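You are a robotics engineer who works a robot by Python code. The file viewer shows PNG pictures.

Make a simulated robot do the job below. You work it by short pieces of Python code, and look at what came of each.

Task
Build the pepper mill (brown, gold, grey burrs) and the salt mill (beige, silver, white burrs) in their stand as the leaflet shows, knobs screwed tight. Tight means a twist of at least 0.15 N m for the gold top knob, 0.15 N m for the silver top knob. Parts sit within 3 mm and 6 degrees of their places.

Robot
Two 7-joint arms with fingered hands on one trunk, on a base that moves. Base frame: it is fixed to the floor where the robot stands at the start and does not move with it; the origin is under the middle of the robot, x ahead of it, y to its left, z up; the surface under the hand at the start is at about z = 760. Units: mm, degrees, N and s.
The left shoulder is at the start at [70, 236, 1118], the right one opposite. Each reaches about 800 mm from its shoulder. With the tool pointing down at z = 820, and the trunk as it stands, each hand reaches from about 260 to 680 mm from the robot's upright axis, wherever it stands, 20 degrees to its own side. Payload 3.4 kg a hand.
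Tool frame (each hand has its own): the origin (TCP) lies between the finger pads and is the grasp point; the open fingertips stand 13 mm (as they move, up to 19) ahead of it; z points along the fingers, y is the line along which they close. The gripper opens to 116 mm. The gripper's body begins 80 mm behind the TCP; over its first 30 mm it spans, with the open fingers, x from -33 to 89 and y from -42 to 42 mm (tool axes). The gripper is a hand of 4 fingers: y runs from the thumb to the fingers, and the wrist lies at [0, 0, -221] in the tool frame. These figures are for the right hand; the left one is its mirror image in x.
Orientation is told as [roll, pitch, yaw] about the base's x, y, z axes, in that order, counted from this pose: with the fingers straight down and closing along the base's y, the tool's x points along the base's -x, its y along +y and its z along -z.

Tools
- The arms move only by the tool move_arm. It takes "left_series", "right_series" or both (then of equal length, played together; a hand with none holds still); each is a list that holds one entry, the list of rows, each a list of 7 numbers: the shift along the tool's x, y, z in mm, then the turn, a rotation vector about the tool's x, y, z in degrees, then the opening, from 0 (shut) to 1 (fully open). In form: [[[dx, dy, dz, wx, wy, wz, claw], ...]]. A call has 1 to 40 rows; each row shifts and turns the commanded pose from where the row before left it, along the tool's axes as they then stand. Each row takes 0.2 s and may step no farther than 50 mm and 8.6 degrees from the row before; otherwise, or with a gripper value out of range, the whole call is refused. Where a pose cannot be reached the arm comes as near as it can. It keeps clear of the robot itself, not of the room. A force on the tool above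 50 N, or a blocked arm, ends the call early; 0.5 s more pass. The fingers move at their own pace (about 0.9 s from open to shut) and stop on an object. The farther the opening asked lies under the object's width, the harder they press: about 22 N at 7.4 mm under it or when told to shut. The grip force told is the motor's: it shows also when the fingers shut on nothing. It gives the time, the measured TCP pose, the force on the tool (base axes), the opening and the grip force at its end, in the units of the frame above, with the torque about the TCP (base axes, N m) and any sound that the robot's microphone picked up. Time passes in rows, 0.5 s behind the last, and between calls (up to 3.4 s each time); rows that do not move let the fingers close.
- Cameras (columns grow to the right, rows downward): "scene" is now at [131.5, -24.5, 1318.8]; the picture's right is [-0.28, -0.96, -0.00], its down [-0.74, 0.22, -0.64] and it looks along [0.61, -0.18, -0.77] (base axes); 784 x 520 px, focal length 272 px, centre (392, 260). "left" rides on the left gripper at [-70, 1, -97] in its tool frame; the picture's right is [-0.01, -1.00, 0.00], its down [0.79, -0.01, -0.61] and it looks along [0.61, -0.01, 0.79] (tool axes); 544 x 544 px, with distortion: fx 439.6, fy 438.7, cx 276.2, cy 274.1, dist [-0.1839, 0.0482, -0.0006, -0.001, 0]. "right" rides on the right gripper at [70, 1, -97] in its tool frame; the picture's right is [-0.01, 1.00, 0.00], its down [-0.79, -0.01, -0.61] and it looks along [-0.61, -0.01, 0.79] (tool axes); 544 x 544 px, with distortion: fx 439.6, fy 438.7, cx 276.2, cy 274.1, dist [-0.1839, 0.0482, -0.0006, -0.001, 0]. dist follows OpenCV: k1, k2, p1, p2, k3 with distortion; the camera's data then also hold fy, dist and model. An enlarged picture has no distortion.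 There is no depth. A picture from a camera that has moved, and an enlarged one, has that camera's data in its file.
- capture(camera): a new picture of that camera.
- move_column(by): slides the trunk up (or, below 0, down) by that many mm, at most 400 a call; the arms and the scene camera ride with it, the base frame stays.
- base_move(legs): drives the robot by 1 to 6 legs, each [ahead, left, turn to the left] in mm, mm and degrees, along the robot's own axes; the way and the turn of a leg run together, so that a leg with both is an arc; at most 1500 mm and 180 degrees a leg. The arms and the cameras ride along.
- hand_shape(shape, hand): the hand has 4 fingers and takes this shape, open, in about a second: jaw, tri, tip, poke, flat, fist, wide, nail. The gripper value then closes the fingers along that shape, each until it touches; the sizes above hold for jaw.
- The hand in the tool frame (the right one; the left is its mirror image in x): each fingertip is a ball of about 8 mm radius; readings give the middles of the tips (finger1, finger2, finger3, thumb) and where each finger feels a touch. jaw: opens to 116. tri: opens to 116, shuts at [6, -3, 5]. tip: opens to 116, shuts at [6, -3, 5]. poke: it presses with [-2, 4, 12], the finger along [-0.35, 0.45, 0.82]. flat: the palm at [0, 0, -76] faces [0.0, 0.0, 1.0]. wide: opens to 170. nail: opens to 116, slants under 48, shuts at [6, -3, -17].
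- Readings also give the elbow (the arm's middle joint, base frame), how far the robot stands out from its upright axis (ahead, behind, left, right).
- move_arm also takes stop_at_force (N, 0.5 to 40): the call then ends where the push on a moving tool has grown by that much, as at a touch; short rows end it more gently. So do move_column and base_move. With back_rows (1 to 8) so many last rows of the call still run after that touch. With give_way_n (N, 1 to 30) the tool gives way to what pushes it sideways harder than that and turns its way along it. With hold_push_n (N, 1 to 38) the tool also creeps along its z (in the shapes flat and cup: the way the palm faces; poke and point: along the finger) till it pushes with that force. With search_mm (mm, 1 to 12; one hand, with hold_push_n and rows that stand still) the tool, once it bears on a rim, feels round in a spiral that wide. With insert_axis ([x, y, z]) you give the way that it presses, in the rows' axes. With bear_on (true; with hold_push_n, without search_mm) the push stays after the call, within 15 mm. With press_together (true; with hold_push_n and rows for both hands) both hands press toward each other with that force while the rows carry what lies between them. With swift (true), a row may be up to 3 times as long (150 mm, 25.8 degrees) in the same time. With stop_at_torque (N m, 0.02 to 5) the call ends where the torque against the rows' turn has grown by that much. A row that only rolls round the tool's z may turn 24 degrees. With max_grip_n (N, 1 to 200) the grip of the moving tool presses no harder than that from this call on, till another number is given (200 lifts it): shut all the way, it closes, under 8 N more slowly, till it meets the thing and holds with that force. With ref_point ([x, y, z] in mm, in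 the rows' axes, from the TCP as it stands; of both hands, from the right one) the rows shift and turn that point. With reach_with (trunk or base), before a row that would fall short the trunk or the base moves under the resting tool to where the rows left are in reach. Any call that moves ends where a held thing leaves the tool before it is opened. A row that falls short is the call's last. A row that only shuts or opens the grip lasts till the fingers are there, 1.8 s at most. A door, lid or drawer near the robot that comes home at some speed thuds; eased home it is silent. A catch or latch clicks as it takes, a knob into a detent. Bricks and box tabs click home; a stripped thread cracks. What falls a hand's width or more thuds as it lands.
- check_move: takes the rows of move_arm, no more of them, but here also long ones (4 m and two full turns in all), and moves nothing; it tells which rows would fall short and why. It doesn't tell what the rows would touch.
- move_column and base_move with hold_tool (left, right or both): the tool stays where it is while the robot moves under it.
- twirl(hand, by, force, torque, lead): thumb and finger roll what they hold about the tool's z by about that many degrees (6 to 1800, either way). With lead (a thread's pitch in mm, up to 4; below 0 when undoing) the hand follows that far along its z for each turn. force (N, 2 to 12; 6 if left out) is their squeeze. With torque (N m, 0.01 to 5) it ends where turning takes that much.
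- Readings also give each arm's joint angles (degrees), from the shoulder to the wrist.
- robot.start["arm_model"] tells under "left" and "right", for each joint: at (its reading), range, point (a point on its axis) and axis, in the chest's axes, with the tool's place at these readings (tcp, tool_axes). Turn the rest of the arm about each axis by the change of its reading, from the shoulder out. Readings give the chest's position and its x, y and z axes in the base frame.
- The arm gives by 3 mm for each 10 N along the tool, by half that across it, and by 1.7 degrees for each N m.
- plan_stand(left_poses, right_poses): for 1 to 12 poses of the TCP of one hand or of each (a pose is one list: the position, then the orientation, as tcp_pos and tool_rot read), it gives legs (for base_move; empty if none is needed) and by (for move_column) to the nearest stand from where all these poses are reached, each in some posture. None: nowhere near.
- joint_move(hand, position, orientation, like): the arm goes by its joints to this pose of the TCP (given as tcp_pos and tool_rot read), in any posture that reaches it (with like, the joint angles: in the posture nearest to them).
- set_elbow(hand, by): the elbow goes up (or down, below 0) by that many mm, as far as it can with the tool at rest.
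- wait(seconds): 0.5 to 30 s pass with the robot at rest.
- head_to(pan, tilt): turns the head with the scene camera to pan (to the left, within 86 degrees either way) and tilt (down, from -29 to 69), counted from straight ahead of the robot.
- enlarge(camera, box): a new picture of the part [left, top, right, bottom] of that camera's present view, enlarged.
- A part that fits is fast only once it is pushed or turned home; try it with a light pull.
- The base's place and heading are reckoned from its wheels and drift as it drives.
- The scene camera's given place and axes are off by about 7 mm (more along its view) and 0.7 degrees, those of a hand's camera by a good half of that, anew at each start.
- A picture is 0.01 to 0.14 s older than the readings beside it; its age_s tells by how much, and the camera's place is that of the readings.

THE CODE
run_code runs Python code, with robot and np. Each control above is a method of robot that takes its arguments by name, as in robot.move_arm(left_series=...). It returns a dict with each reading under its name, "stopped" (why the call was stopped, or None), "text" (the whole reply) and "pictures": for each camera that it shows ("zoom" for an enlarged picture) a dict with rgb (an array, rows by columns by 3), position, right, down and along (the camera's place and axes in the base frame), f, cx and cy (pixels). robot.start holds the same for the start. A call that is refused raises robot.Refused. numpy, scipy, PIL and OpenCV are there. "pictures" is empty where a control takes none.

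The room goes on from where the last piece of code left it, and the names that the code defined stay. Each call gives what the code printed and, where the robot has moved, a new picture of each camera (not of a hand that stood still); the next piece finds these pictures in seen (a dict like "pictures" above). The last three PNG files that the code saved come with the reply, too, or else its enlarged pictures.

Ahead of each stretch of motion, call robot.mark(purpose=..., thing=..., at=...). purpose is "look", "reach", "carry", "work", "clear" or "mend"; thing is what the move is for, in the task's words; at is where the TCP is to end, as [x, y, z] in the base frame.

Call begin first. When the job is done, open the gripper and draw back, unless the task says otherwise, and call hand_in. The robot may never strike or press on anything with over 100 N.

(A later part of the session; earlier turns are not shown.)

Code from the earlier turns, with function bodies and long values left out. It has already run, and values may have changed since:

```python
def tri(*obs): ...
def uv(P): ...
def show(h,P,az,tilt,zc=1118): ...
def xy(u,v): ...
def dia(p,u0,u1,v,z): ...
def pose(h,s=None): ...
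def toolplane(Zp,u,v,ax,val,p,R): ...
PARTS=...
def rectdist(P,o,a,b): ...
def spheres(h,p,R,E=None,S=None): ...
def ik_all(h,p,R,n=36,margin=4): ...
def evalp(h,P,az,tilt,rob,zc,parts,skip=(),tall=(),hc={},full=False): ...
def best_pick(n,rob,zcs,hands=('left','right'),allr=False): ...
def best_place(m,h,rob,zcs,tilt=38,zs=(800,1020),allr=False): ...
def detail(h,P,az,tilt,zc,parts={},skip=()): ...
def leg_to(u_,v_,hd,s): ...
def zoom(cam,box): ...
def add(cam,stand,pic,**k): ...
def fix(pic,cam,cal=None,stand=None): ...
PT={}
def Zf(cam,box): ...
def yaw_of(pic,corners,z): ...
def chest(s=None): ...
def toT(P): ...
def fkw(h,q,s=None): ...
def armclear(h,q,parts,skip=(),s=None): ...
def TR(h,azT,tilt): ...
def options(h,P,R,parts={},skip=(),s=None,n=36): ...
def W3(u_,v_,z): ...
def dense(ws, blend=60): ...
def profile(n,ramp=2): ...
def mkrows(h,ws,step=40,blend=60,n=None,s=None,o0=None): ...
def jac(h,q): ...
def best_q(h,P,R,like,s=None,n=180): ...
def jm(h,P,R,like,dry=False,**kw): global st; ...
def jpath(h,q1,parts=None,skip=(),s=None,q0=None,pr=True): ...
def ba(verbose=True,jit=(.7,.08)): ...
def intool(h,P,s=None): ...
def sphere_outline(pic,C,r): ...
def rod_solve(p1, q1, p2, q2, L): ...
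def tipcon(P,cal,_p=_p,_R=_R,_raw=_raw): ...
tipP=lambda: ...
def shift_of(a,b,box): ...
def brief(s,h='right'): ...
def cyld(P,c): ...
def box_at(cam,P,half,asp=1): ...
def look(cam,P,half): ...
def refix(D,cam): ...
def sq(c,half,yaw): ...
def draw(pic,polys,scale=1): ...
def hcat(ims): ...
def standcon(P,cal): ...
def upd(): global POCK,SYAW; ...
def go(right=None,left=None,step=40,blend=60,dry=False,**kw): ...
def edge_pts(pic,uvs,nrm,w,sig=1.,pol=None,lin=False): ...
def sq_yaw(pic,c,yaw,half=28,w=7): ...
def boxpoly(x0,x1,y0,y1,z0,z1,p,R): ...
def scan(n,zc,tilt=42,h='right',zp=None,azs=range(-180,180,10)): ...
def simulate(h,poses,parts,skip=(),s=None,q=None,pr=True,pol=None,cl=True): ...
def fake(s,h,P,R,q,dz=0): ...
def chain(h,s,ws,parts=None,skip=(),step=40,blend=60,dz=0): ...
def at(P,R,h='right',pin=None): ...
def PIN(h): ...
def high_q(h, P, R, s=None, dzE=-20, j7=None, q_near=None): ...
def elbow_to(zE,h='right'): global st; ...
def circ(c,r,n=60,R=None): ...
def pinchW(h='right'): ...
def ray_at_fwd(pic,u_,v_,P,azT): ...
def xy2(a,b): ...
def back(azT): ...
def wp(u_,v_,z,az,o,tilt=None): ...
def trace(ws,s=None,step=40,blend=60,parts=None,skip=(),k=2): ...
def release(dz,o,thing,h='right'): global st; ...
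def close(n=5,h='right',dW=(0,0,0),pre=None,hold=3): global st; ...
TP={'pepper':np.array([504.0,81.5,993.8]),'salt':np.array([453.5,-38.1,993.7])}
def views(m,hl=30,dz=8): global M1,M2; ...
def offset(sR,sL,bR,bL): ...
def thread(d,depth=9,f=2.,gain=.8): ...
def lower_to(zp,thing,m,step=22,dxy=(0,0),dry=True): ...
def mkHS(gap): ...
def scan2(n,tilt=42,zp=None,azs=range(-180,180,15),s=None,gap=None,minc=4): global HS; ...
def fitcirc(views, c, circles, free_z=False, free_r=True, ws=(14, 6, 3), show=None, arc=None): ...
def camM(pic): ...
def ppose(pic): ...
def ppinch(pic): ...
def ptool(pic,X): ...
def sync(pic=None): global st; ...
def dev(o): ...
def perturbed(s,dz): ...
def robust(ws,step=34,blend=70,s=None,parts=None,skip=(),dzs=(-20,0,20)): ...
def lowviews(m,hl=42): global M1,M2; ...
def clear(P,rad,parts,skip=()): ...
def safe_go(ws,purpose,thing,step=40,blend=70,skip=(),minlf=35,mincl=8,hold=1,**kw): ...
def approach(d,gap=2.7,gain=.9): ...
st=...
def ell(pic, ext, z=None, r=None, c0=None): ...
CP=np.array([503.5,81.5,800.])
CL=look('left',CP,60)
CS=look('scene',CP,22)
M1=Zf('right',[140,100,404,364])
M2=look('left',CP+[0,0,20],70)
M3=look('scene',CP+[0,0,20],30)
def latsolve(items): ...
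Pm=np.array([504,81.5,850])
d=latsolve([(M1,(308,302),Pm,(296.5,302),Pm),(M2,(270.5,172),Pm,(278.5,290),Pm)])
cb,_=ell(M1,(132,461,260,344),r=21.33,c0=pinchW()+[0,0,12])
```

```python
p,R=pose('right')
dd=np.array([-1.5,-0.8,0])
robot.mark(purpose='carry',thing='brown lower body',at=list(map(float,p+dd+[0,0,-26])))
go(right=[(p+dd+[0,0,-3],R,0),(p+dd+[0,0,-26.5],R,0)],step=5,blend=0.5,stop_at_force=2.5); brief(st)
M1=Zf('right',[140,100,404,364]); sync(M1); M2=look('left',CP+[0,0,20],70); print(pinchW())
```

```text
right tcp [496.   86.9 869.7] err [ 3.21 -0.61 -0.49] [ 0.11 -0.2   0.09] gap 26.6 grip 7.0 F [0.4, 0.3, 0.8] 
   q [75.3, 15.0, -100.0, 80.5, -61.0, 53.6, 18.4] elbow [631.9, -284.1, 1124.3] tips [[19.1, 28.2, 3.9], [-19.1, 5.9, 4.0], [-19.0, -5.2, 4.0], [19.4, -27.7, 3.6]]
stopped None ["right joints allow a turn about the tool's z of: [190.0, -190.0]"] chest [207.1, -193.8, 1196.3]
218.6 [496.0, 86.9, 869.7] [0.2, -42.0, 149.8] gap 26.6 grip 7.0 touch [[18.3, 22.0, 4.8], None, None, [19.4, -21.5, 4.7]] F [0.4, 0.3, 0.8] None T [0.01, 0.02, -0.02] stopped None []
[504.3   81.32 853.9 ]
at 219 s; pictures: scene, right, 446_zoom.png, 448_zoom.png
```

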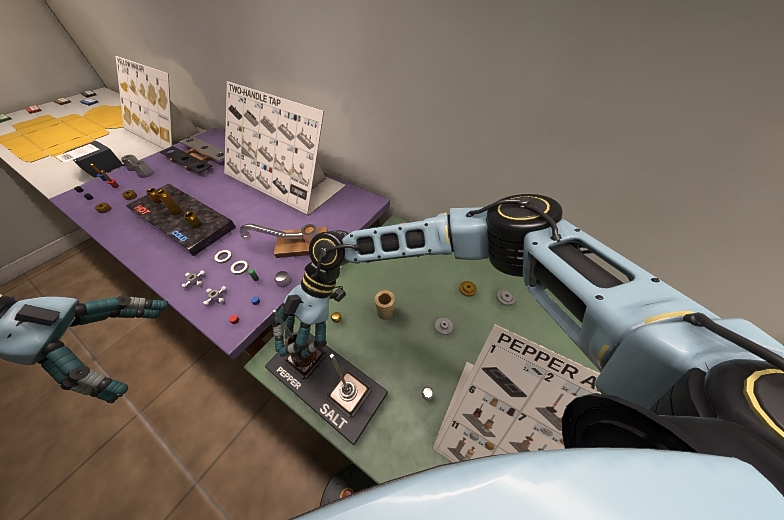

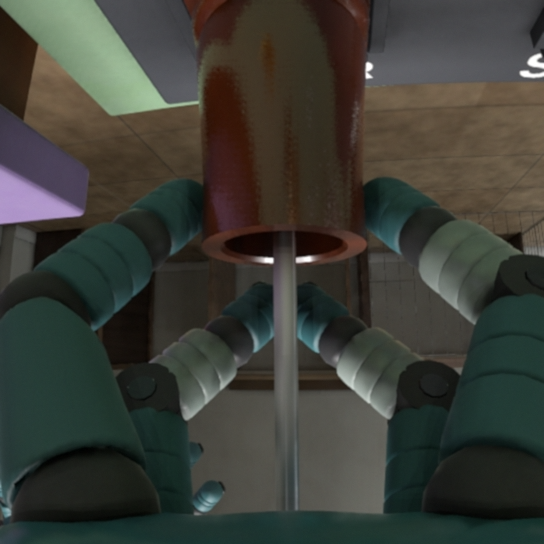

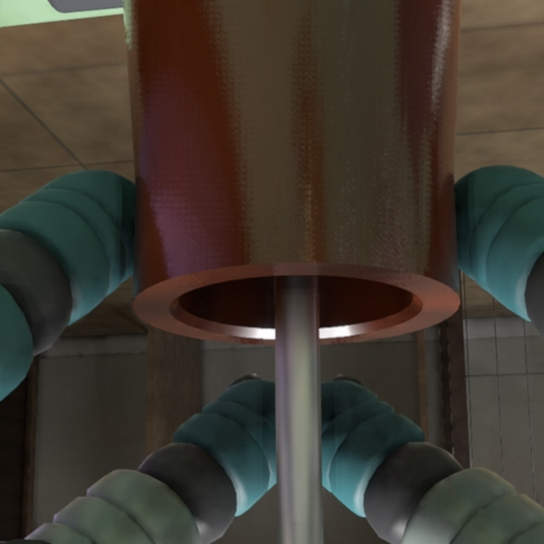

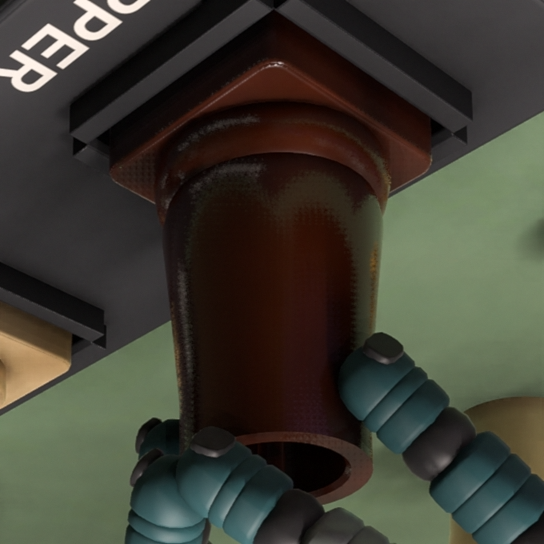

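```python
release(0,.56,'brown lower body')
M2=look('left',CP+[0,0,30],70)
PARTS['pepbody']=(95,-116,24,106)
P0=pinchW(); Pb=P0+back(170)*55+[0,0,35]; ub,vb,_=uv(Pb)
for azE in (80,90):
    ws=[wp(ub,vb,Pb[2],170,.6),wp(300,-160,940,140,.6),wp(470,-160,910,azE+10,.6),wp(528,-124,848,azE,.6)]
    r=chain('right',st,ws,skip=('pepshaft',))
    trace(ws,skip=('pepshaft',))
```

```text
219.9 [496.5, 86.6, 869.5] [0.2, -42.0, 149.8] gap 65.1 grip 0.0 touch None F [0.1, -0.7, -0.2] [-0.44, 0.33, 0.41] T [-0.01, -0.04, -0.07] stopped None []
right 18 rows; min clear 8 pepbody row 0 leaflet 69 maxerr 0.2 end q [  81.   41. -108.   65.  -76.   24.   76.] elbow [ 398. -516. 1153.] min mg 37
    [ 76.  16. -99.  80. -60.  55.  17.] [ 342. -415. 1125.] 8 pepbody 69
    [ 79.  24. -97.  83. -58.  59.  16.] [ 366. -443. 1143.] 47 pepbody 84
    [ 82.  37. -97.  91. -58.  56.  23.] [ 394. -497. 1161.] 98 leaflet 98
    [ 84.  47. -97.  94. -59.  52.  31.] [ 406. -543. 1174.] 98 beigeUp 105
    [ 86.  52. -99.  95. -62.  46.  39.] [ 408. -568. 1179.] 97 beigeUp 107
    [  87.   55. -102.   94.  -67.   39.   51.] [ 409. -580. 1182.] 96 beigeUp 109
    [  89.   55. -106.   91.  -75.   33.   66.] [ 409. -582. 1186.] 80 beigeLow 111
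    [  88.   50. -110.   82.  -80.   27.   78.] [ 408. -558. 1180.] 47 beigeLow 108
    [  82.   42. -108.   67.  -76.   24.   76.] [ 400. -522. 1157.] 15 beigeLow 96
right 17 rows; min clear 8 pepbody row 0 leaflet 69 maxerr 0.2 end q [  76.   39. -100.   57.  -61.   32.   49.] elbow [ 394. -512. 1138.] min mg 39
    [ 76.  16. -99.  80. -60.  55.  17.] [ 342. -414. 1125.] 8 pepbody 69
    [ 79.  24. -97.  83. -58.  59.  16.] [ 365. -442. 1142.] 45 pepbody 83
    [ 82.  36. -97.  90. -58.  56.  23.] [ 393. -494. 1160.] 97 pepbody 97
    [ 84.  46. -97.  94. -58.  53.  30.] [ 405. -540. 1173.] 98 beigeUp 104
    [ 85.  52. -98.  92. -60.  48.  36.] [ 408. -565. 1177.] 96 beigeUp 106
    [  85.   54. -100.   89.  -63.   42.   44.] [ 408. -575. 1177.] 99 beigeLow 106
    [  85.   53. -102.   82.  -65.   36.   52.] [ 408. -570. 1174.] 65 beigeLow 105
    [  79.   44. -101.   66.  -63.   33.   51.] [ 401. -533. 1152.] 25 beigeLow 94
    [  76.   39. -100.   57.  -61.   32.   49.] [ 394. -512. 1138.] 11 beigeLow 86
at 220 s; pictures: scene, right, 452_zoom.png
```

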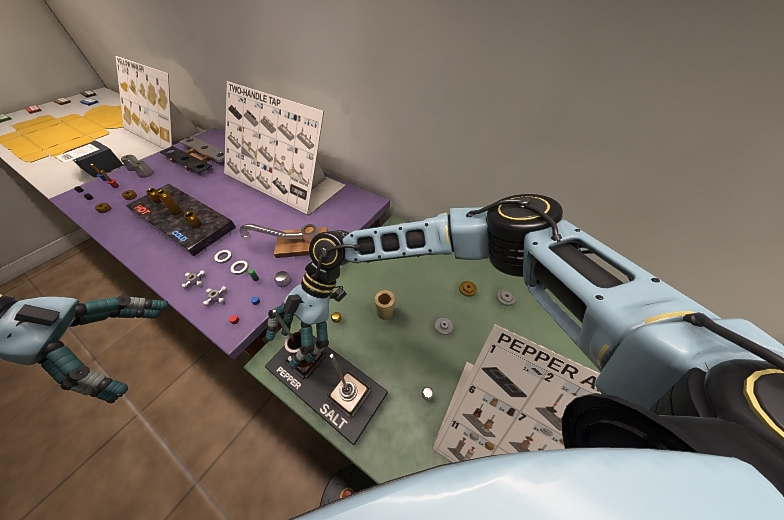

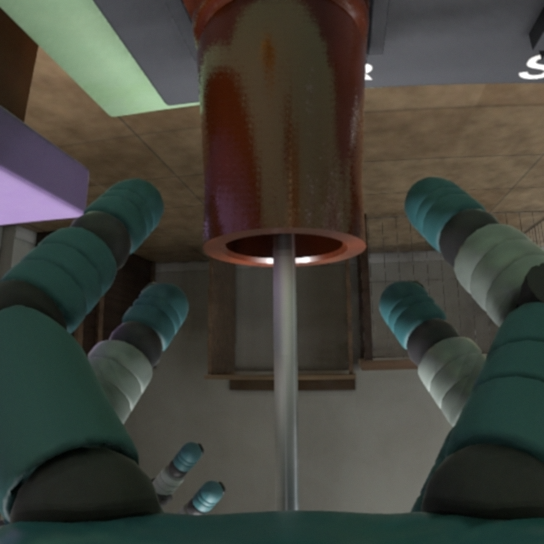

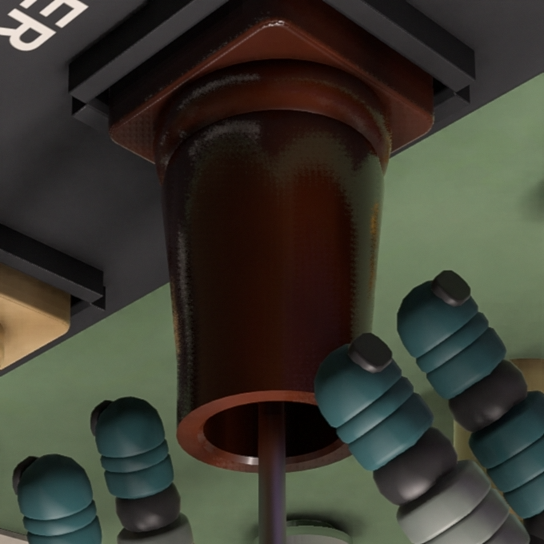

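```python
ws=[wp(ub,vb,Pb[2],170,.6),wp(300,-160,940,140,.6),wp(480,-160,905,98,.6),wp(528.5,-122,848,88,.6)]
safe_go(ws,'reach','beige lower body',skip=('pepshaft',),mincl=6); brief(st)
Z=Zf('right',[100,0,444,344]); sync(Z); print(pinchW(), uv(pinchW()))
```

```text
right 17 rows; min clear 8 pepbody row 0 leaflet 69 maxerr 0.2 end q [  77.   39. -101.   58.  -63.   30.   53.] elbow [ 394. -511. 1141.] min mg 39
right tcp [911.9 -65.5 864.8] err [-0.51 -1.69  0.49] [-0.06  0.11 -0.03] gap 69.6 grip 0.0 F [0.8, 0.2, -1.3] 
   q [79.2, 40.3, -104.2, 60.8, -61.8, 29.2, 54.2] elbow [649.6, -398.9, 1144.0] tips [[19.0, 42.8, 5.9], [-18.8, 43.1, 5.4], [-19.0, -43.4, 5.5], [19.0, -42.2, 5.4]]
stopped None ["right joints allow a turn about the tool's z of: [150.0, -230.0]"] chest [207.6, -194.0, 1195.2]
223.8 [911.9, -65.5, 864.8] [0.1, -41.9, 67.6] gap 69.6 grip 0.0 touch None F [0.8, 0.2, -1.3] None T [0.0, 0.01, -0.02] stopped None []
[906.17 -76.5  847.88] [ 527.06 -124.37  847.88]
at 224 s; pictures: scene, right, 456_zoom.png
```

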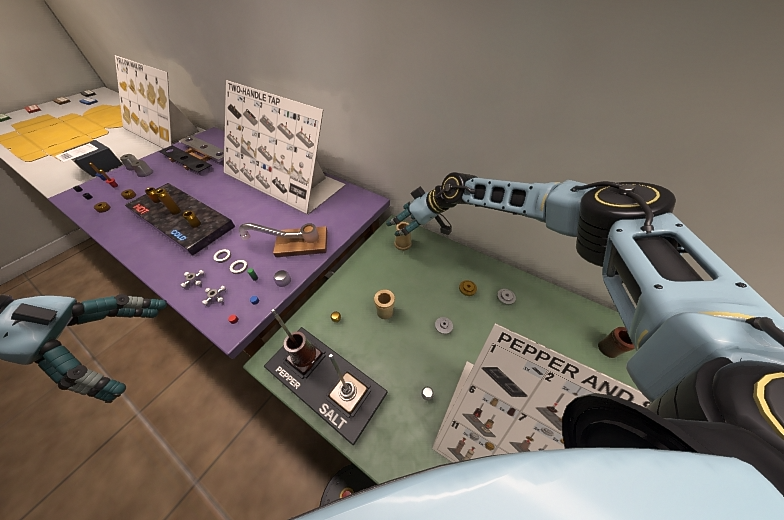

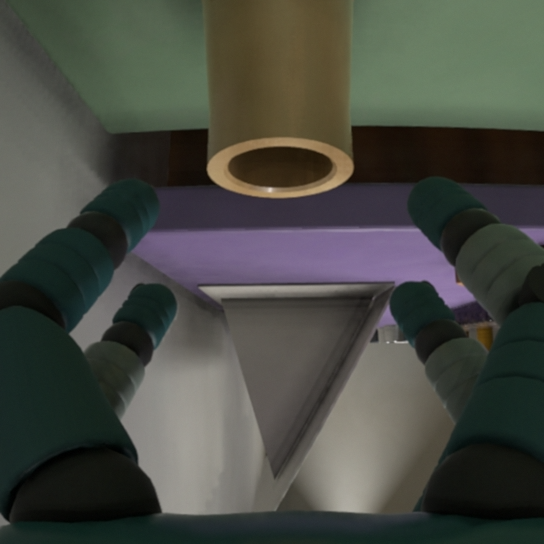

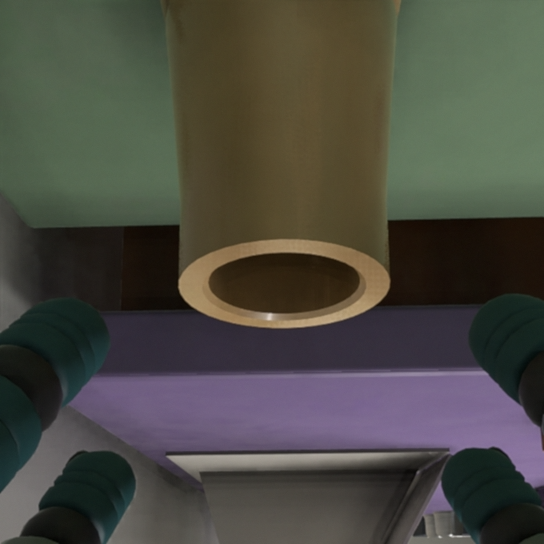

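```python
c,rr=ell(Z,(178,390,238,329),r=21.33,c0=PT['beigeLow']); print(PT['beigeLow'])
C=np.r_[c[:2],c[2]-12]
R=TR('right',88,42)
if np.linalg.norm(c-PT['beigeLow'])<4:
    robot.mark(purpose='reach',thing='beige lower body',at=list(map(float,at(C,R))))
    go(right=[(at(C+[0,0,4],R),R,.55),(at(C,R),R,.5)],step=12,blend=4,hold=1)
    Z=Zf('right',[100,40,444,384]); sync(Z); print(pinchW()-C)
```

```text
centre [909.3 -70.4 834.6] uv [ 527.9 -117.6  834.6] r 21.33 res [-0.4  0.4  0.8 -1.2]
[910.45 -68.89 833.97]
right tcp [914.6 -59.1 837.6] err [ 1.24  0.33 -1.34] [ 0.01 -0.24 -0.1 ] gap 57.6 grip 0.0 F [-0.5, -0.4, 1.3] 
   q [74.7, 36.6, -101.6, 54.6, -59.7, 28.4, 49.3] elbow [648.9, -383.6, 1126.9] tips [[19.6, 37.5, 4.9], [-19.5, 37.1, 5.0], [-19.0, -36.9, 4.9], [19.4, -37.2, 5.2]]
stopped None ["right joints allow a turn about the tool's z of: [160.0, -220.0]"] chest [207.7, -194.0, 1195.2]
[ 0.91 -0.42 -0.65]
at 225 s; pictures: scene, right, 459_zoom.png
```

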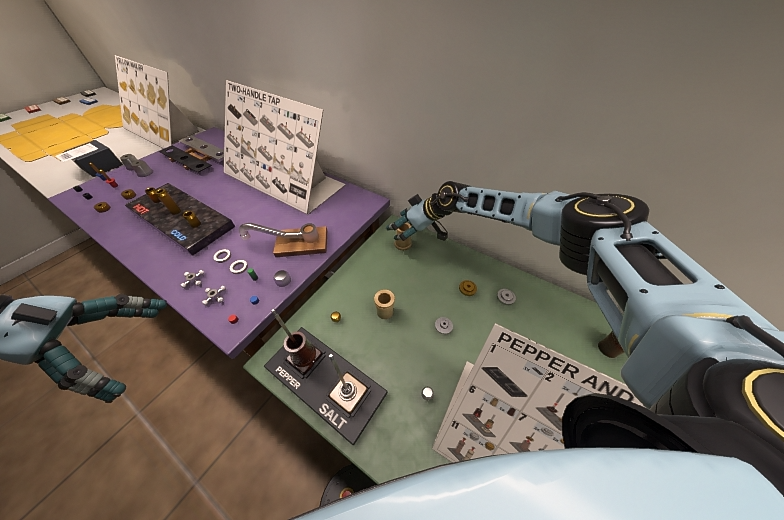

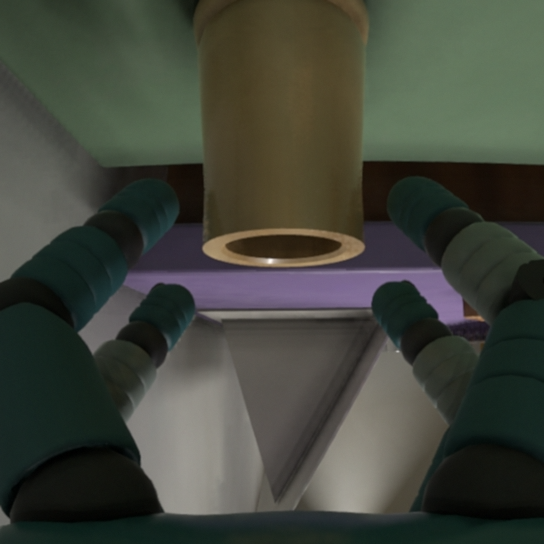

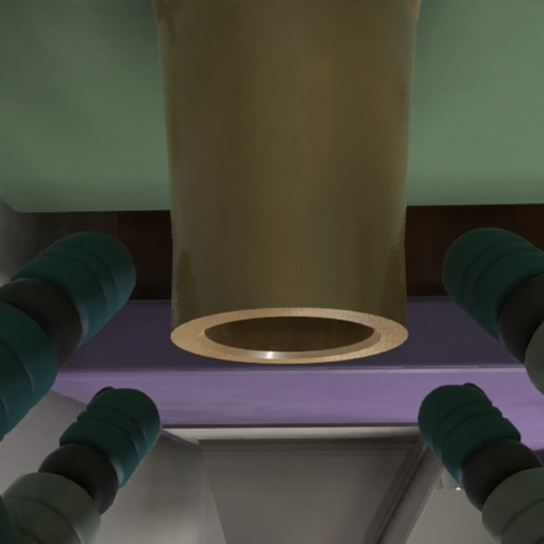

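```python
c,rr=ell(Z,(170,409,307,364),r=21.33,c0=np.r_[C[:2],834]); print('off',c[:2]-pinchW()[:2])
close(7,hold=7)
CSa=np.array([454,-38.5,800.])
CL=look('left',CSa,50); CS=look('scene',CSa,22)
PARTS.pop('beigeLow',None)
P0=pinchW(); u0,v0,_=uv(P0); ut,vt,_=uv(TP['salt'])
ws=[wp(u0,v0,850,88,0,42),wp(u0-25,v0-20,915,95,0,42),wp(360,-200,1010,135,0,42),wp(190,-235,1074,178,0,42),wp(ut,vt,1072,188,0,42)]
r=chain('right',st,ws,step=34,blend=70); trace(ws,step=34,blend=70)
```

```text
centre [910.1 -70.8 834.1] uv [ 528.8 -117.6  834.1] r 21.33 res [-0.1  0.1  0.5 -0.7]
off [-0.07  0.05]
228.1 [914.6, -59.1, 837.5] [-0.3, -42.1, 67.8] gap 26.7 grip 7.2 touch [[19.4, 22.2, 5.3], None, None, [18.9, -21.7, 5.2]] F [0.5, 0.6, 0.3] [-0.08, -0.06, -0.03] T [0.01, 0.0, 0.02] stopped None []
[[19.1, 29.0, 4.9], [-18.5, 6.0, 3.8], [-19.6, -5.9, 2.9], [19.1, -27.3, 4.5]]
right 22 rows; min clear 59 wall row 0 leaflet 79 maxerr 0.1 end q [ 99.  34. -89. 113. -44.  73.  25.] elbow [ 390. -484. 1233.] min mg 31
    [  75.   37. -101.   54.  -59.   29.   49.] [ 389. -500. 1130.] 59 wall 79
    [  83.   43. -104.   66.  -62.   33.   54.] [ 402. -526. 1161.] 70 wall 98
    [  88.   50. -103.   77.  -62.   39.   50.] [ 408. -558. 1182.] 99 wall 108
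    [  90.   55. -100.   85.  -59.   47.   42.] [ 409. -580. 1191.] 113 leaflet 113
    [ 92.  58. -98.  92. -56.  55.  36.] [ 409. -593. 1198.] 116 leaflet 116
    [ 94.  58. -96.  97. -53.  62.  31.] [ 409. -595. 1205.] 119 leaflet 119
    [ 95.  56. -94. 101. -50.  68.  26.] [ 409. -586. 1210.] 122 leaflet 122
    [ 97.  53. -92. 103. -47.  73.  23.] [ 408. -569. 1217.] 125 leaflet 125
    [ 98.  47. -90. 106. -45.  77.  21.] [ 406. -544. 1224.] 119 saltshaft 127
    [ 98.  41. -89. 110. -43.  76.  22.] [ 399. -514. 1229.] 92 saltshaft 129
    [ 99.  35. -89. 113. -44.  73.  25.] [ 391. -488. 1233.] 78 saltshaft 131
at 228 s; pictures: scene, right, 463_zoom.png, 465_zoom.png
```

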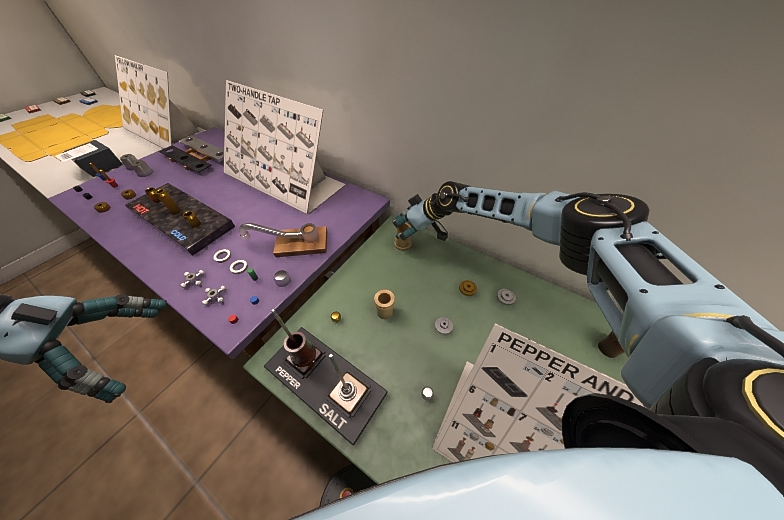

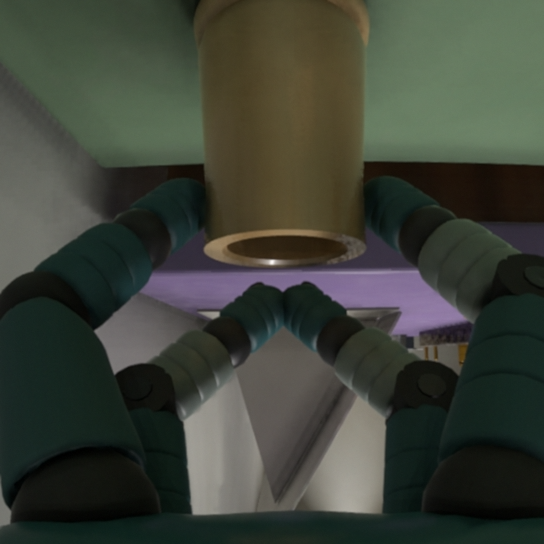

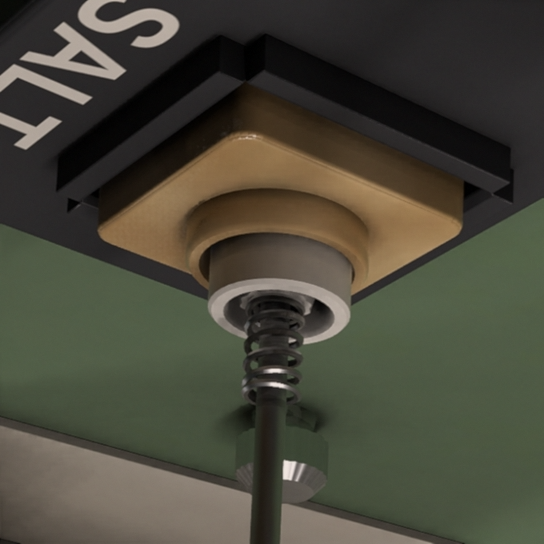

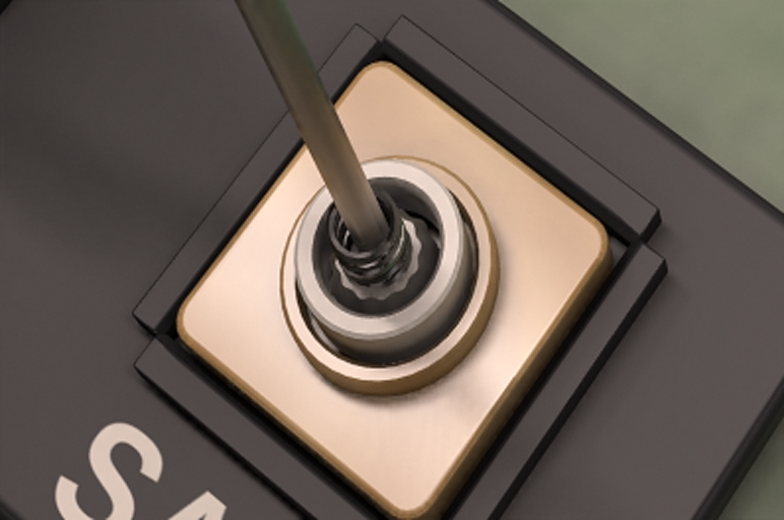

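```python
cr,_=ell(CS,(295,463,160,339),z=810.8,c0=CSa); ell(CL,(208,351,278,346),z=810.8,c0=CSa)
ok=safe_go(ws,'carry','beige lower body',step=34,blend=70); brief(st)
M1=Zf('right',[100,40,444,384]); sync(M1); M2=look('left',TP['salt']+[0,0,35],80); print(pinchW(),TP['salt'])
```

```text
centre [453.4 -38.8 810.8] uv [  89.3 -246.1  810.8] r 14.12 res [ 0.1 -0.1 -0.1  0.1]
centre [453.7 -32.3 810.8] uv [  87.4 -239.8  810.8] r 14.23 res [-0.6  0.6  1.3 -1.4]
right 22 rows; min clear 59 wall row 0 leaflet 79 maxerr 0.1 end q [ 99.  34. -89. 113. -44.  73.  25.] elbow [ 390. -484. 1233.] min mg 31
right tcp [ 442.5  -37.2 1089.2] err [-0.19  0.    0.89] [-0.14 -0.28  0.17] gap 26.8 grip 7.2 F [0.9, -0.7, -0.1] 
   q [99.9, 33.7, -88.5, 112.8, -42.9, 72.8, 25.7] elbow [650.8, -364.4, 1233.6] tips [[19.1, 29.0, 4.9], [-18.5, 6.0, 3.8], [-18.9, -6.2, 3.8], [19.1, -27.3, 4.5]]
stopped None ["right joints allow a turn about the tool's z of: [200.0, -220.0]"] chest [207.6, -194.7, 1191.3]
232.9 [442.5, -37.2, 1089.2] [0.1, -41.7, 167.8] gap 26.8 grip 7.2 touch [[19.4, 21.7, 5.2], None, None, [18.6, -22.6, 5.5]] F [0.9, -0.7, -0.1] None T [-0.05, 0.0, 0.03] stopped None []
[ 453.47  -38.81 1072.75] [454.2 -39.3 993.3]
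at 233 s; pictures: scene, right, 469_zoom.png, 471_zoom.png
```

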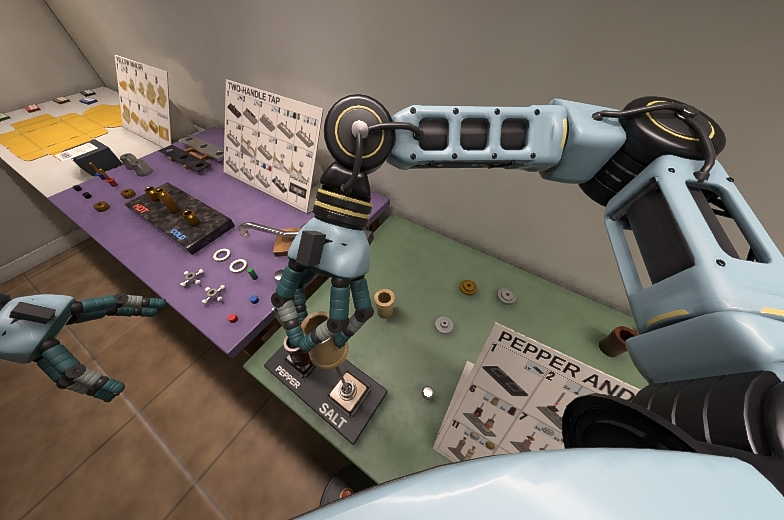

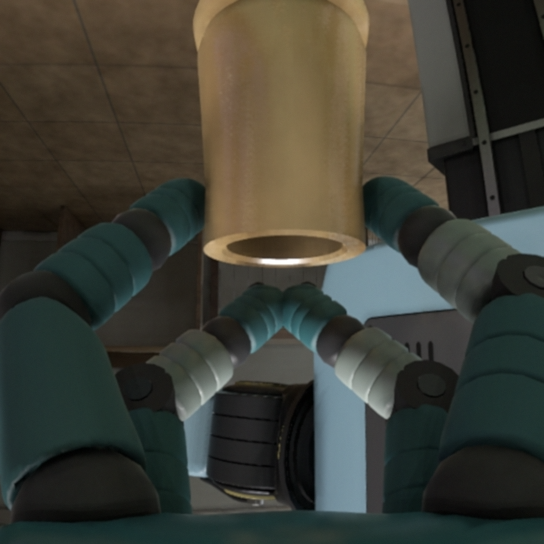

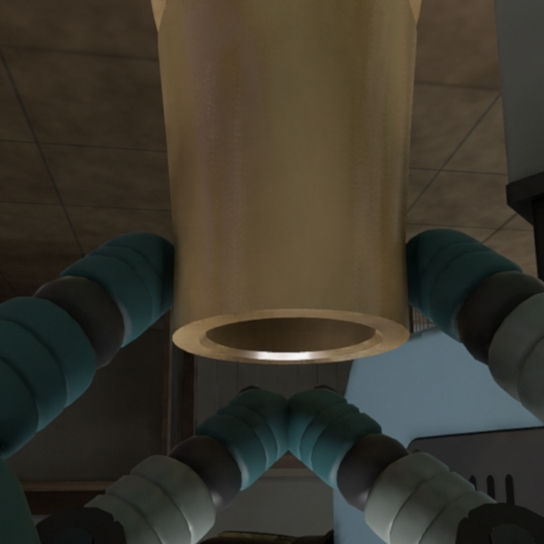

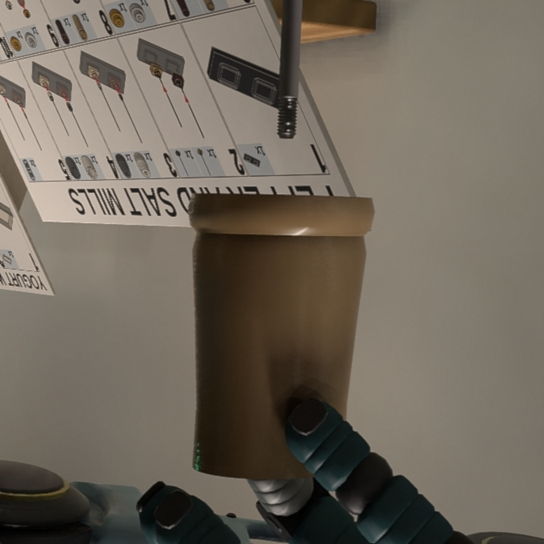

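```python
lower_to(881,'beige lower body','salt',dxy=(0,0))
M1=Zf('right',[140,100,404,364]); sync(M1); M2=look('left',CSa+[0,0,20],60); M3=look('scene',CSa+[0,0,20],34); print(pinchW())
```

```text
right 12 rows; min clear 55 pepbody row 11 leaflet 75 maxerr 0.3 end q [  82.   31. -104.  108.  -60.   58.   13.] elbow [ 383. -471. 1149.] min mg 30
right tcp [441.8 -35.2 897.6] err [-0.12  1.44  0.33] [ 0.12 -0.01  0.09] gap 26.8 grip 6.9 F [-0.4, -0.1, -1.1] 
   q [80.4, 30.9, -103.7, 107.8, -61.9, 58.5, 13.3] elbow [649.4, -357.1, 1148.4] tips [[19.1, 29.0, 4.9], [-18.5, 6.0, 3.8], [-18.9, -6.2, 3.8], [19.1, -27.3, 4.5]]
stopped None ["right joints allow a turn about the tool's z of: [200.0, -190.0]"] chest [206.1, -193.0, 1197.2]
235.9 [441.8, -35.2, 897.6] [0.2, -41.8, 167.7] gap 26.8 grip 6.9 touch [[18.9, 22.2, 5.4], None, None, [19.7, -22.0, 5.4]] F [-0.4, -0.1, -1.1] None T [-0.01, -0.01, -0.02] stopped None []
[452.   -38.83 881.64]
at 236 s; pictures: scene, right, 474_zoom.png, 476_zoom.png, 478_zoom.png
```

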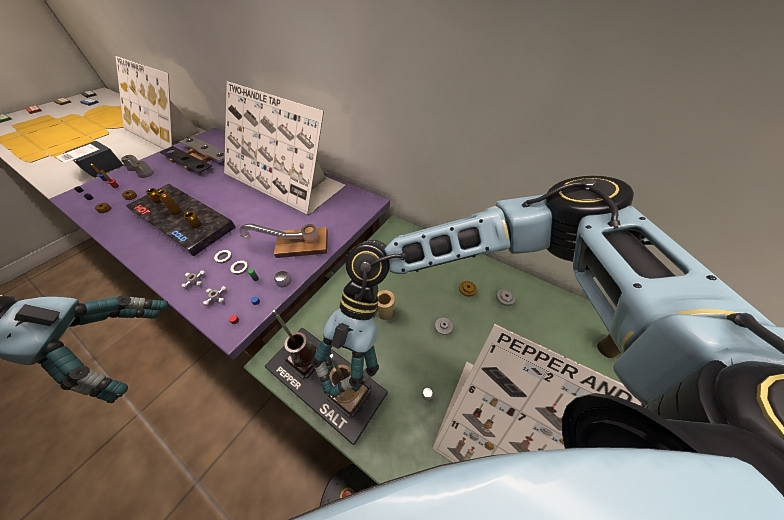

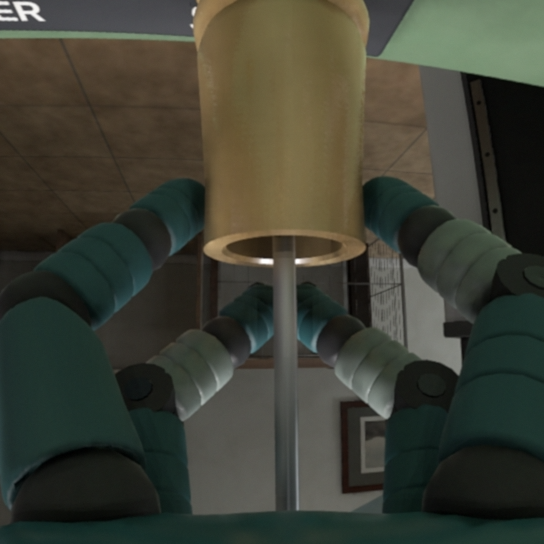

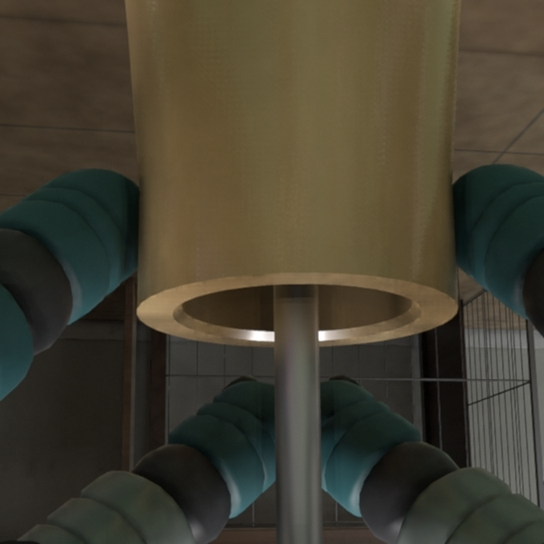

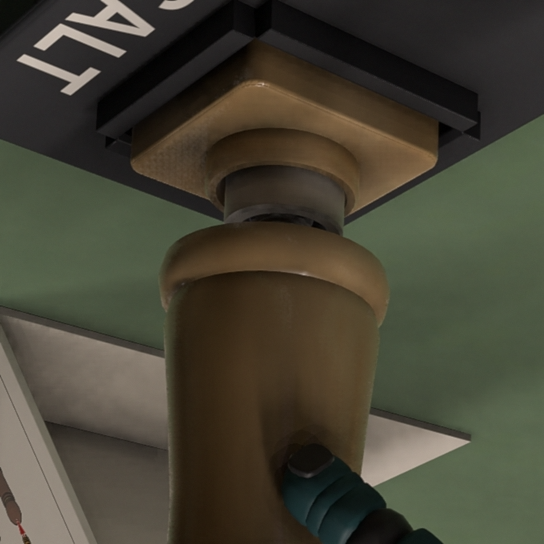

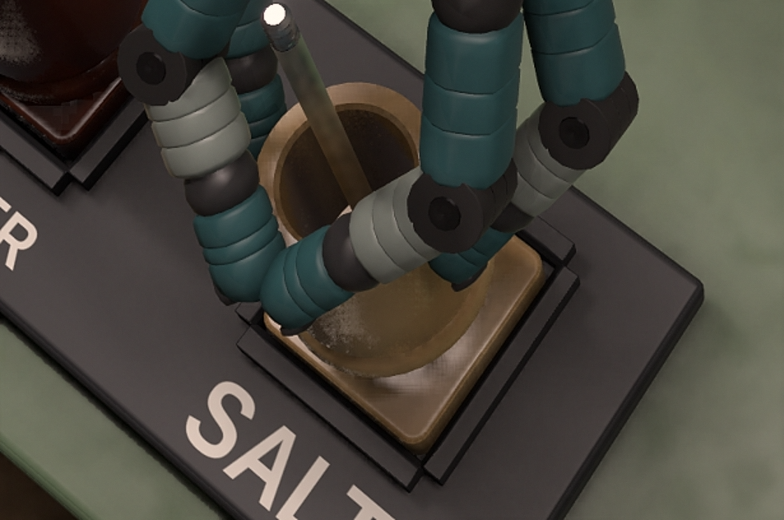

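```python
Pm=np.array([453.5,-38.8,850])
d=latsolve([(M1,(296,309),Pm,(297.5,309),Pm),(M2,(284,175),Pm,(275.5,290),Pm)]); print(d)
p,R=pose('right'); dd=np.r_[d,0]
if np.linalg.norm(d)<3:
    robot.mark(purpose='carry',thing='beige lower body',at=list(map(float,p+dd+[0,0,-27])))
    go(right=[(p+dd+[0,0,-3],R,0),(p+dd+[0,0,-27.3],R,0)],step=5,blend=0.5,stop_at_force=2.5); brief(st)
    M1=Zf('right',[140,100,404,364]); sync(M1); M2=look('left',CSa+[0,0,20],60); print(pinchW())
```

```text
n [-0.2  -0.98] e -0.2
n [0.98 0.19] e 0.79
[0.8  0.04]
right tcp [442.  -36.4 870.8] err [0.73 0.22 0.18] [ 0.22 -0.09 -0.03] gap 26.8 grip 7.2 F [-0.5, -0.8, 0.0] 
   q [77.5, 29.7, -105.2, 104.9, -63.5, 57.0, 11.0] elbow [648.3, -352.7, 1134.8] tips [[19.1, 29.0, 4.9], [-18.5, 6.0, 3.8], [-18.9, -6.2, 3.8], [19.1, -27.3, 4.5]]
stopped None ["right joints allow a turn about the tool's z of: [200.0, -190.0]"] chest [206.1, -193.0, 1197.2]
237.9 [442.0, -36.4, 870.8] [0.1, -41.8, 167.7] gap 26.8 grip 7.2 touch [[18.6, 21.6, 5.1], None, None, [18.9, -22.4, 5.0]] F [-0.5, -0.8, 0.0] None T [-0.01, -0.02, 0.0] stopped None []
[452.97 -37.36 854.68]
at 238 s; pictures: scene, right, 481_zoom.png, 483_zoom.png
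```

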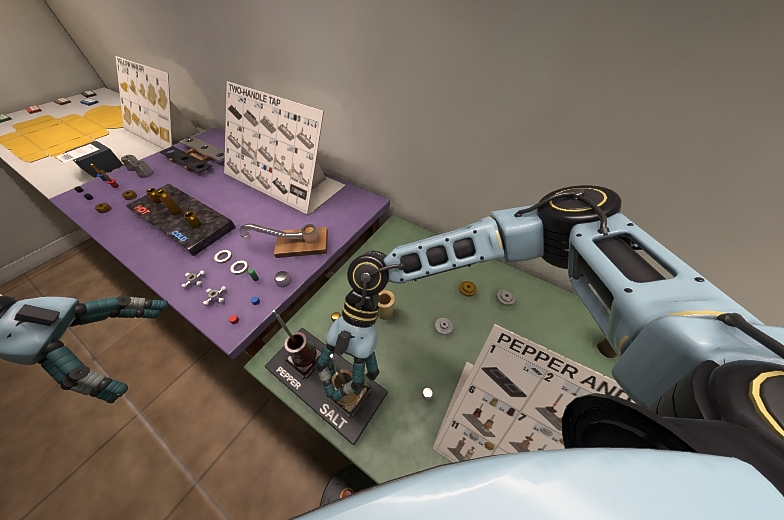

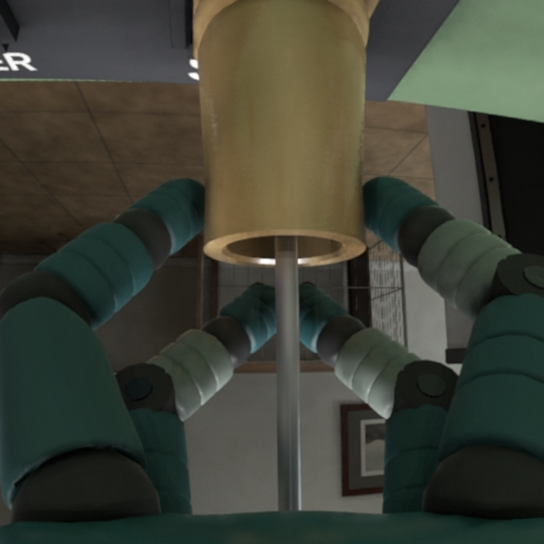

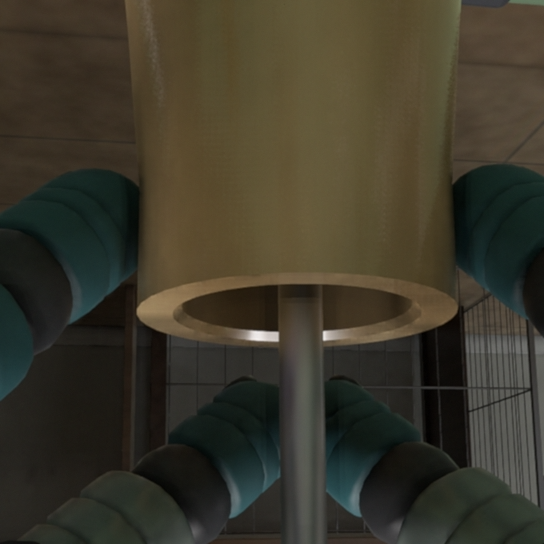

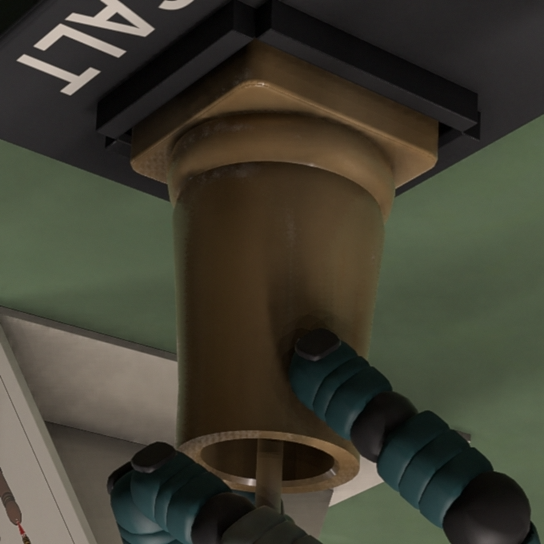

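```python
release(0,.56,'beige lower body')
PARTS['saltbody']=(89.5,-246,24,106)
M2=look('left',CSa+[0,0,30],60)
A=look('left',PT['goldmid']-[0,0,10],30); B=look('scene',(PT['goldmid']+PT['silvmid'])/2-[0,0,10],34)
```

```text
239.1 [441.9, -36.4, 870.8] [0.1, -41.8, 167.7] gap 65.0 grip 0.0 touch None F [-0.1, -0.2, 0.1] [0.26, 0.22, -0.08] T [0.05, 0.0, 0.03] stopped None []
at 239 s; pictures: scene, right, 487_zoom.png, 489_zoom.png, 491_zoom.png
```

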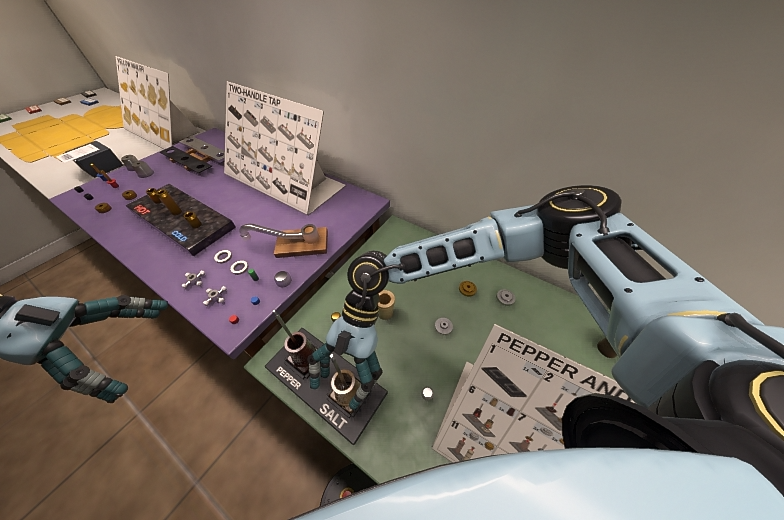

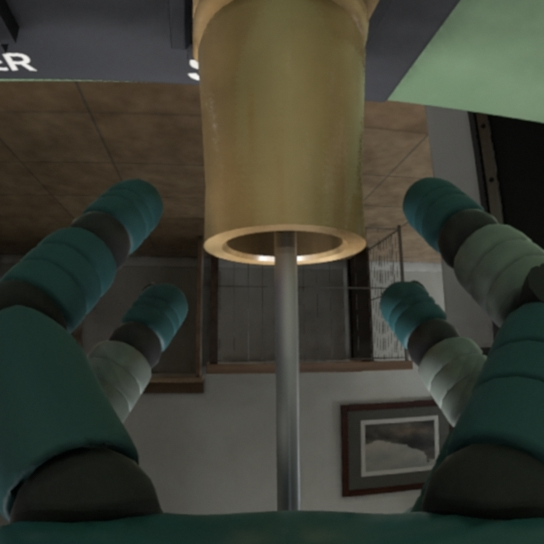

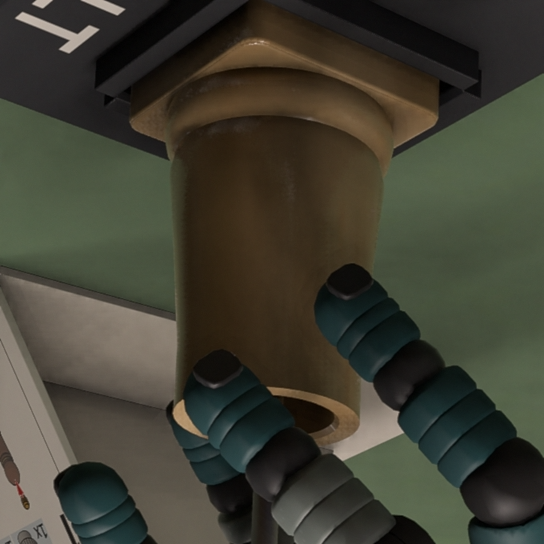

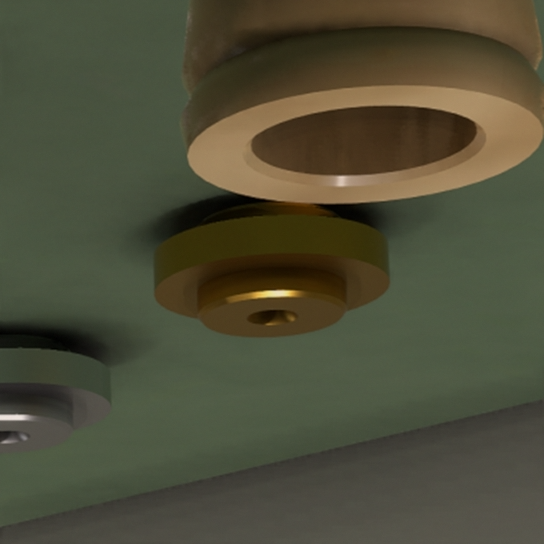

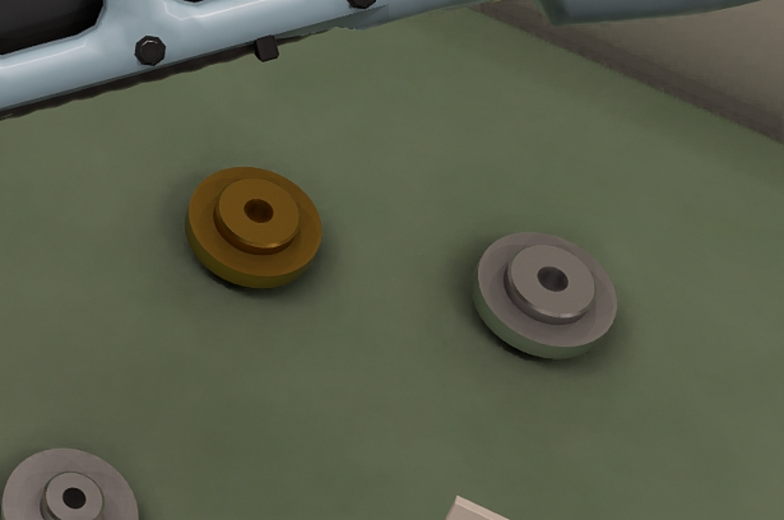

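```python
for z in (773.5,774.5):
    ell(A,(154,388,254,None),z=z,c0=PT['goldmid'])
    ell(B,(188,322,167,277),z=z,c0=PT['goldmid']); ell(B,(478,617,232,347),z=z,c0=PT['silvmid'])
print(tri((A,272,317),(B,258,210)))
scan2('goldmid',42,11.5,range(60,260,10),gap=64)
print()
scan2('silvmid',42,11.5,range(60,260,10),gap=64)
```

```text
centre [ 776.3 -273.7  773.5] uv [ 473.6 -354.3  773.5] r 23.22 res [0. 0. 0.]
centre [ 777.4 -275.8  773.5] uv [ 475.4 -356.   773.5] r 23.64 res [ 0.1 -0.1 -0.1  0.1]
centre [ 769.9 -376.9  773.5] uv [ 503.4 -453.4  773.5] r 23.51 res [ 0.1 -0.1 -0.1  0.1]
centre [ 774.6 -270.9  774.5] uv [ 471.1 -352.4  774.5] r 23.12 res [ 0. -0. -0.]
centre [ 776.6 -275.6  774.5] uv [ 474.6 -356.   774.5] r 23.6 res [ 0.1 -0.1 -0.1  0.1]
centre [ 769.2 -376.6  774.5] uv [ 502.7 -453.3  774.5] r 23.47 res [ 0.1 -0.1 -0.1  0.1]
(array([ 778.18, -275.85,  778.63]), [0.4, 0.4])
goldmid 60 hand 20 silvmid  | [  -5   71  -31  109 -152   28  132] Ez1094 leaf37 mg12 | [  69   78 -115  109    6  -22   -9] Ez1157 leaf84 mg32
goldmid 70 hand 27 silvmid  | [  38   80  -80  106 -145   14  131] Ez1141 leaf82 mg19 | [  73   79 -118  106   17  -12  -27] Ez1161 leaf95 mg29
goldmid 80 hand 18 silvmid  | [  75   79 -120  101  -93    5   77] Ez1163 leaf98 mg27 | [  75   79 -120  101   87   -5 -103] Ez1163 leaf98 mg27
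goldmid 90 hand 16 silvmid  | [  76   77 -120   96  -38   13   15] Ez1163 leaf98 mg27 | [  49   79  -89   96  124  -17 -151] Ez1144 leaf84 mg21
goldmid 100 hand 16 silvmid  | [  76   75 -120   90  -29   23    0] Ez1161 leaf98 mg27 | [  14   73  -45   90  116  -34 -159] Ez1104 leaf52 mg13
goldmid 110 hand 16 silvmid  | [  76   72 -119   84  -26   34   -9] Ez1158 leaf96 mg28
goldmid 120 hand 16 silvmid  | [  75   68 -117   77  -26   44  -16] Ez1152 leaf94 mg30 | [  75   68 -117   77  154  -44  164] Ez1152 leaf94 mg8
goldmid 130 hand 17 silvmid  | [  74   64 -116   69  -27   53  -22] Ez1145 leaf90 mg31 | [  74   64 -116   69  153  -53  158] Ez1145 leaf90 mg11
goldmid 140 hand 25 silvmid  | [  73   59 -114   61  -29   63  -29] Ez1137 leaf86 mg33 | [  65   60 -102   61  143  -65  155] Ez1125 leaf77 mg17
goldmid 150 hand 18 wall  | [  76   51 -124   52  -23   70  -38] Ez1138 leaf87 mg23 | [  66   54 -102   52  141  -74  147] Ez1117 leaf73 mg23
goldmid 160 hand 8 wall  | [  74   45 -122   43  -27   79  -45] Ez1125 leaf78 mg25 | [  70   47 -112   43  146  -81  138] Ez1117 leaf73 mg18

silvmid 60 hand 25 goldmid  | [  2  93 -54 108 -21  -9  14] Ez1188 leaf85 mg36
silvmid 70 hand 28 goldmid  | [ -9  93 -42 103  31   3 -45] Ez1189 leaf96 mg41 | [  -9   93  -42  103 -149   -3  135] Ez1189 leaf96 mg15
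silvmid 90 hand 40 goldmid  | [ -5  88 -40  92 -24  25  -7] Ez1168 leaf98 mg52
silvmid 100 hand 47 goldmid  | [ 47  86 -92  86 -24  35 -14] Ez1164 leaf96 mg55
silvmid 110 hand 49 goldmid  | [  59   82 -103   79  -25   45  -20] Ez1159 leaf94 mg44 | [  59   82 -103   79  155  -45  160] Ez1159 leaf94 mg9
silvmid 120 hand 40 wall  | [  63   78 -107   72  -26   54  -26] Ez1152 leaf90 mg40 | [ 41  78 -79  72 145 -56 159] Ez1138 leaf80 mg13
silvmid 130 hand 20 wall  | [  65   73 -108   65  -28   63  -32] Ez1145 leaf87 mg39 | [ 50  74 -87  65 144 -65 152] Ez1132 leaf77 mg20
silvmid 230 hand 17 goldmid  | [  74   35 -126   35  -62   96  -96] Ez1117 leaf71 mg19 | [  74   35 -126   35  118  -96   84] Ez1117 leaf71 mg19
silvmid 240 hand 20 goldmid  | [  76   37 -125   43  -70   94  -99] Ez1126 leaf77 mg21 | [  76   37 -125   43  110  -94   81] Ez1126 leaf77 mg21
silvmid 250 hand 27 goldmid  | [  78   39 -125   51  -77   93 -101] Ez1133 leaf83 mg22 | [  78   39 -125   51  103  -93   79] Ez1133 leaf83 mg22
at 239 s; pictures: none, as the robot has not moved
```

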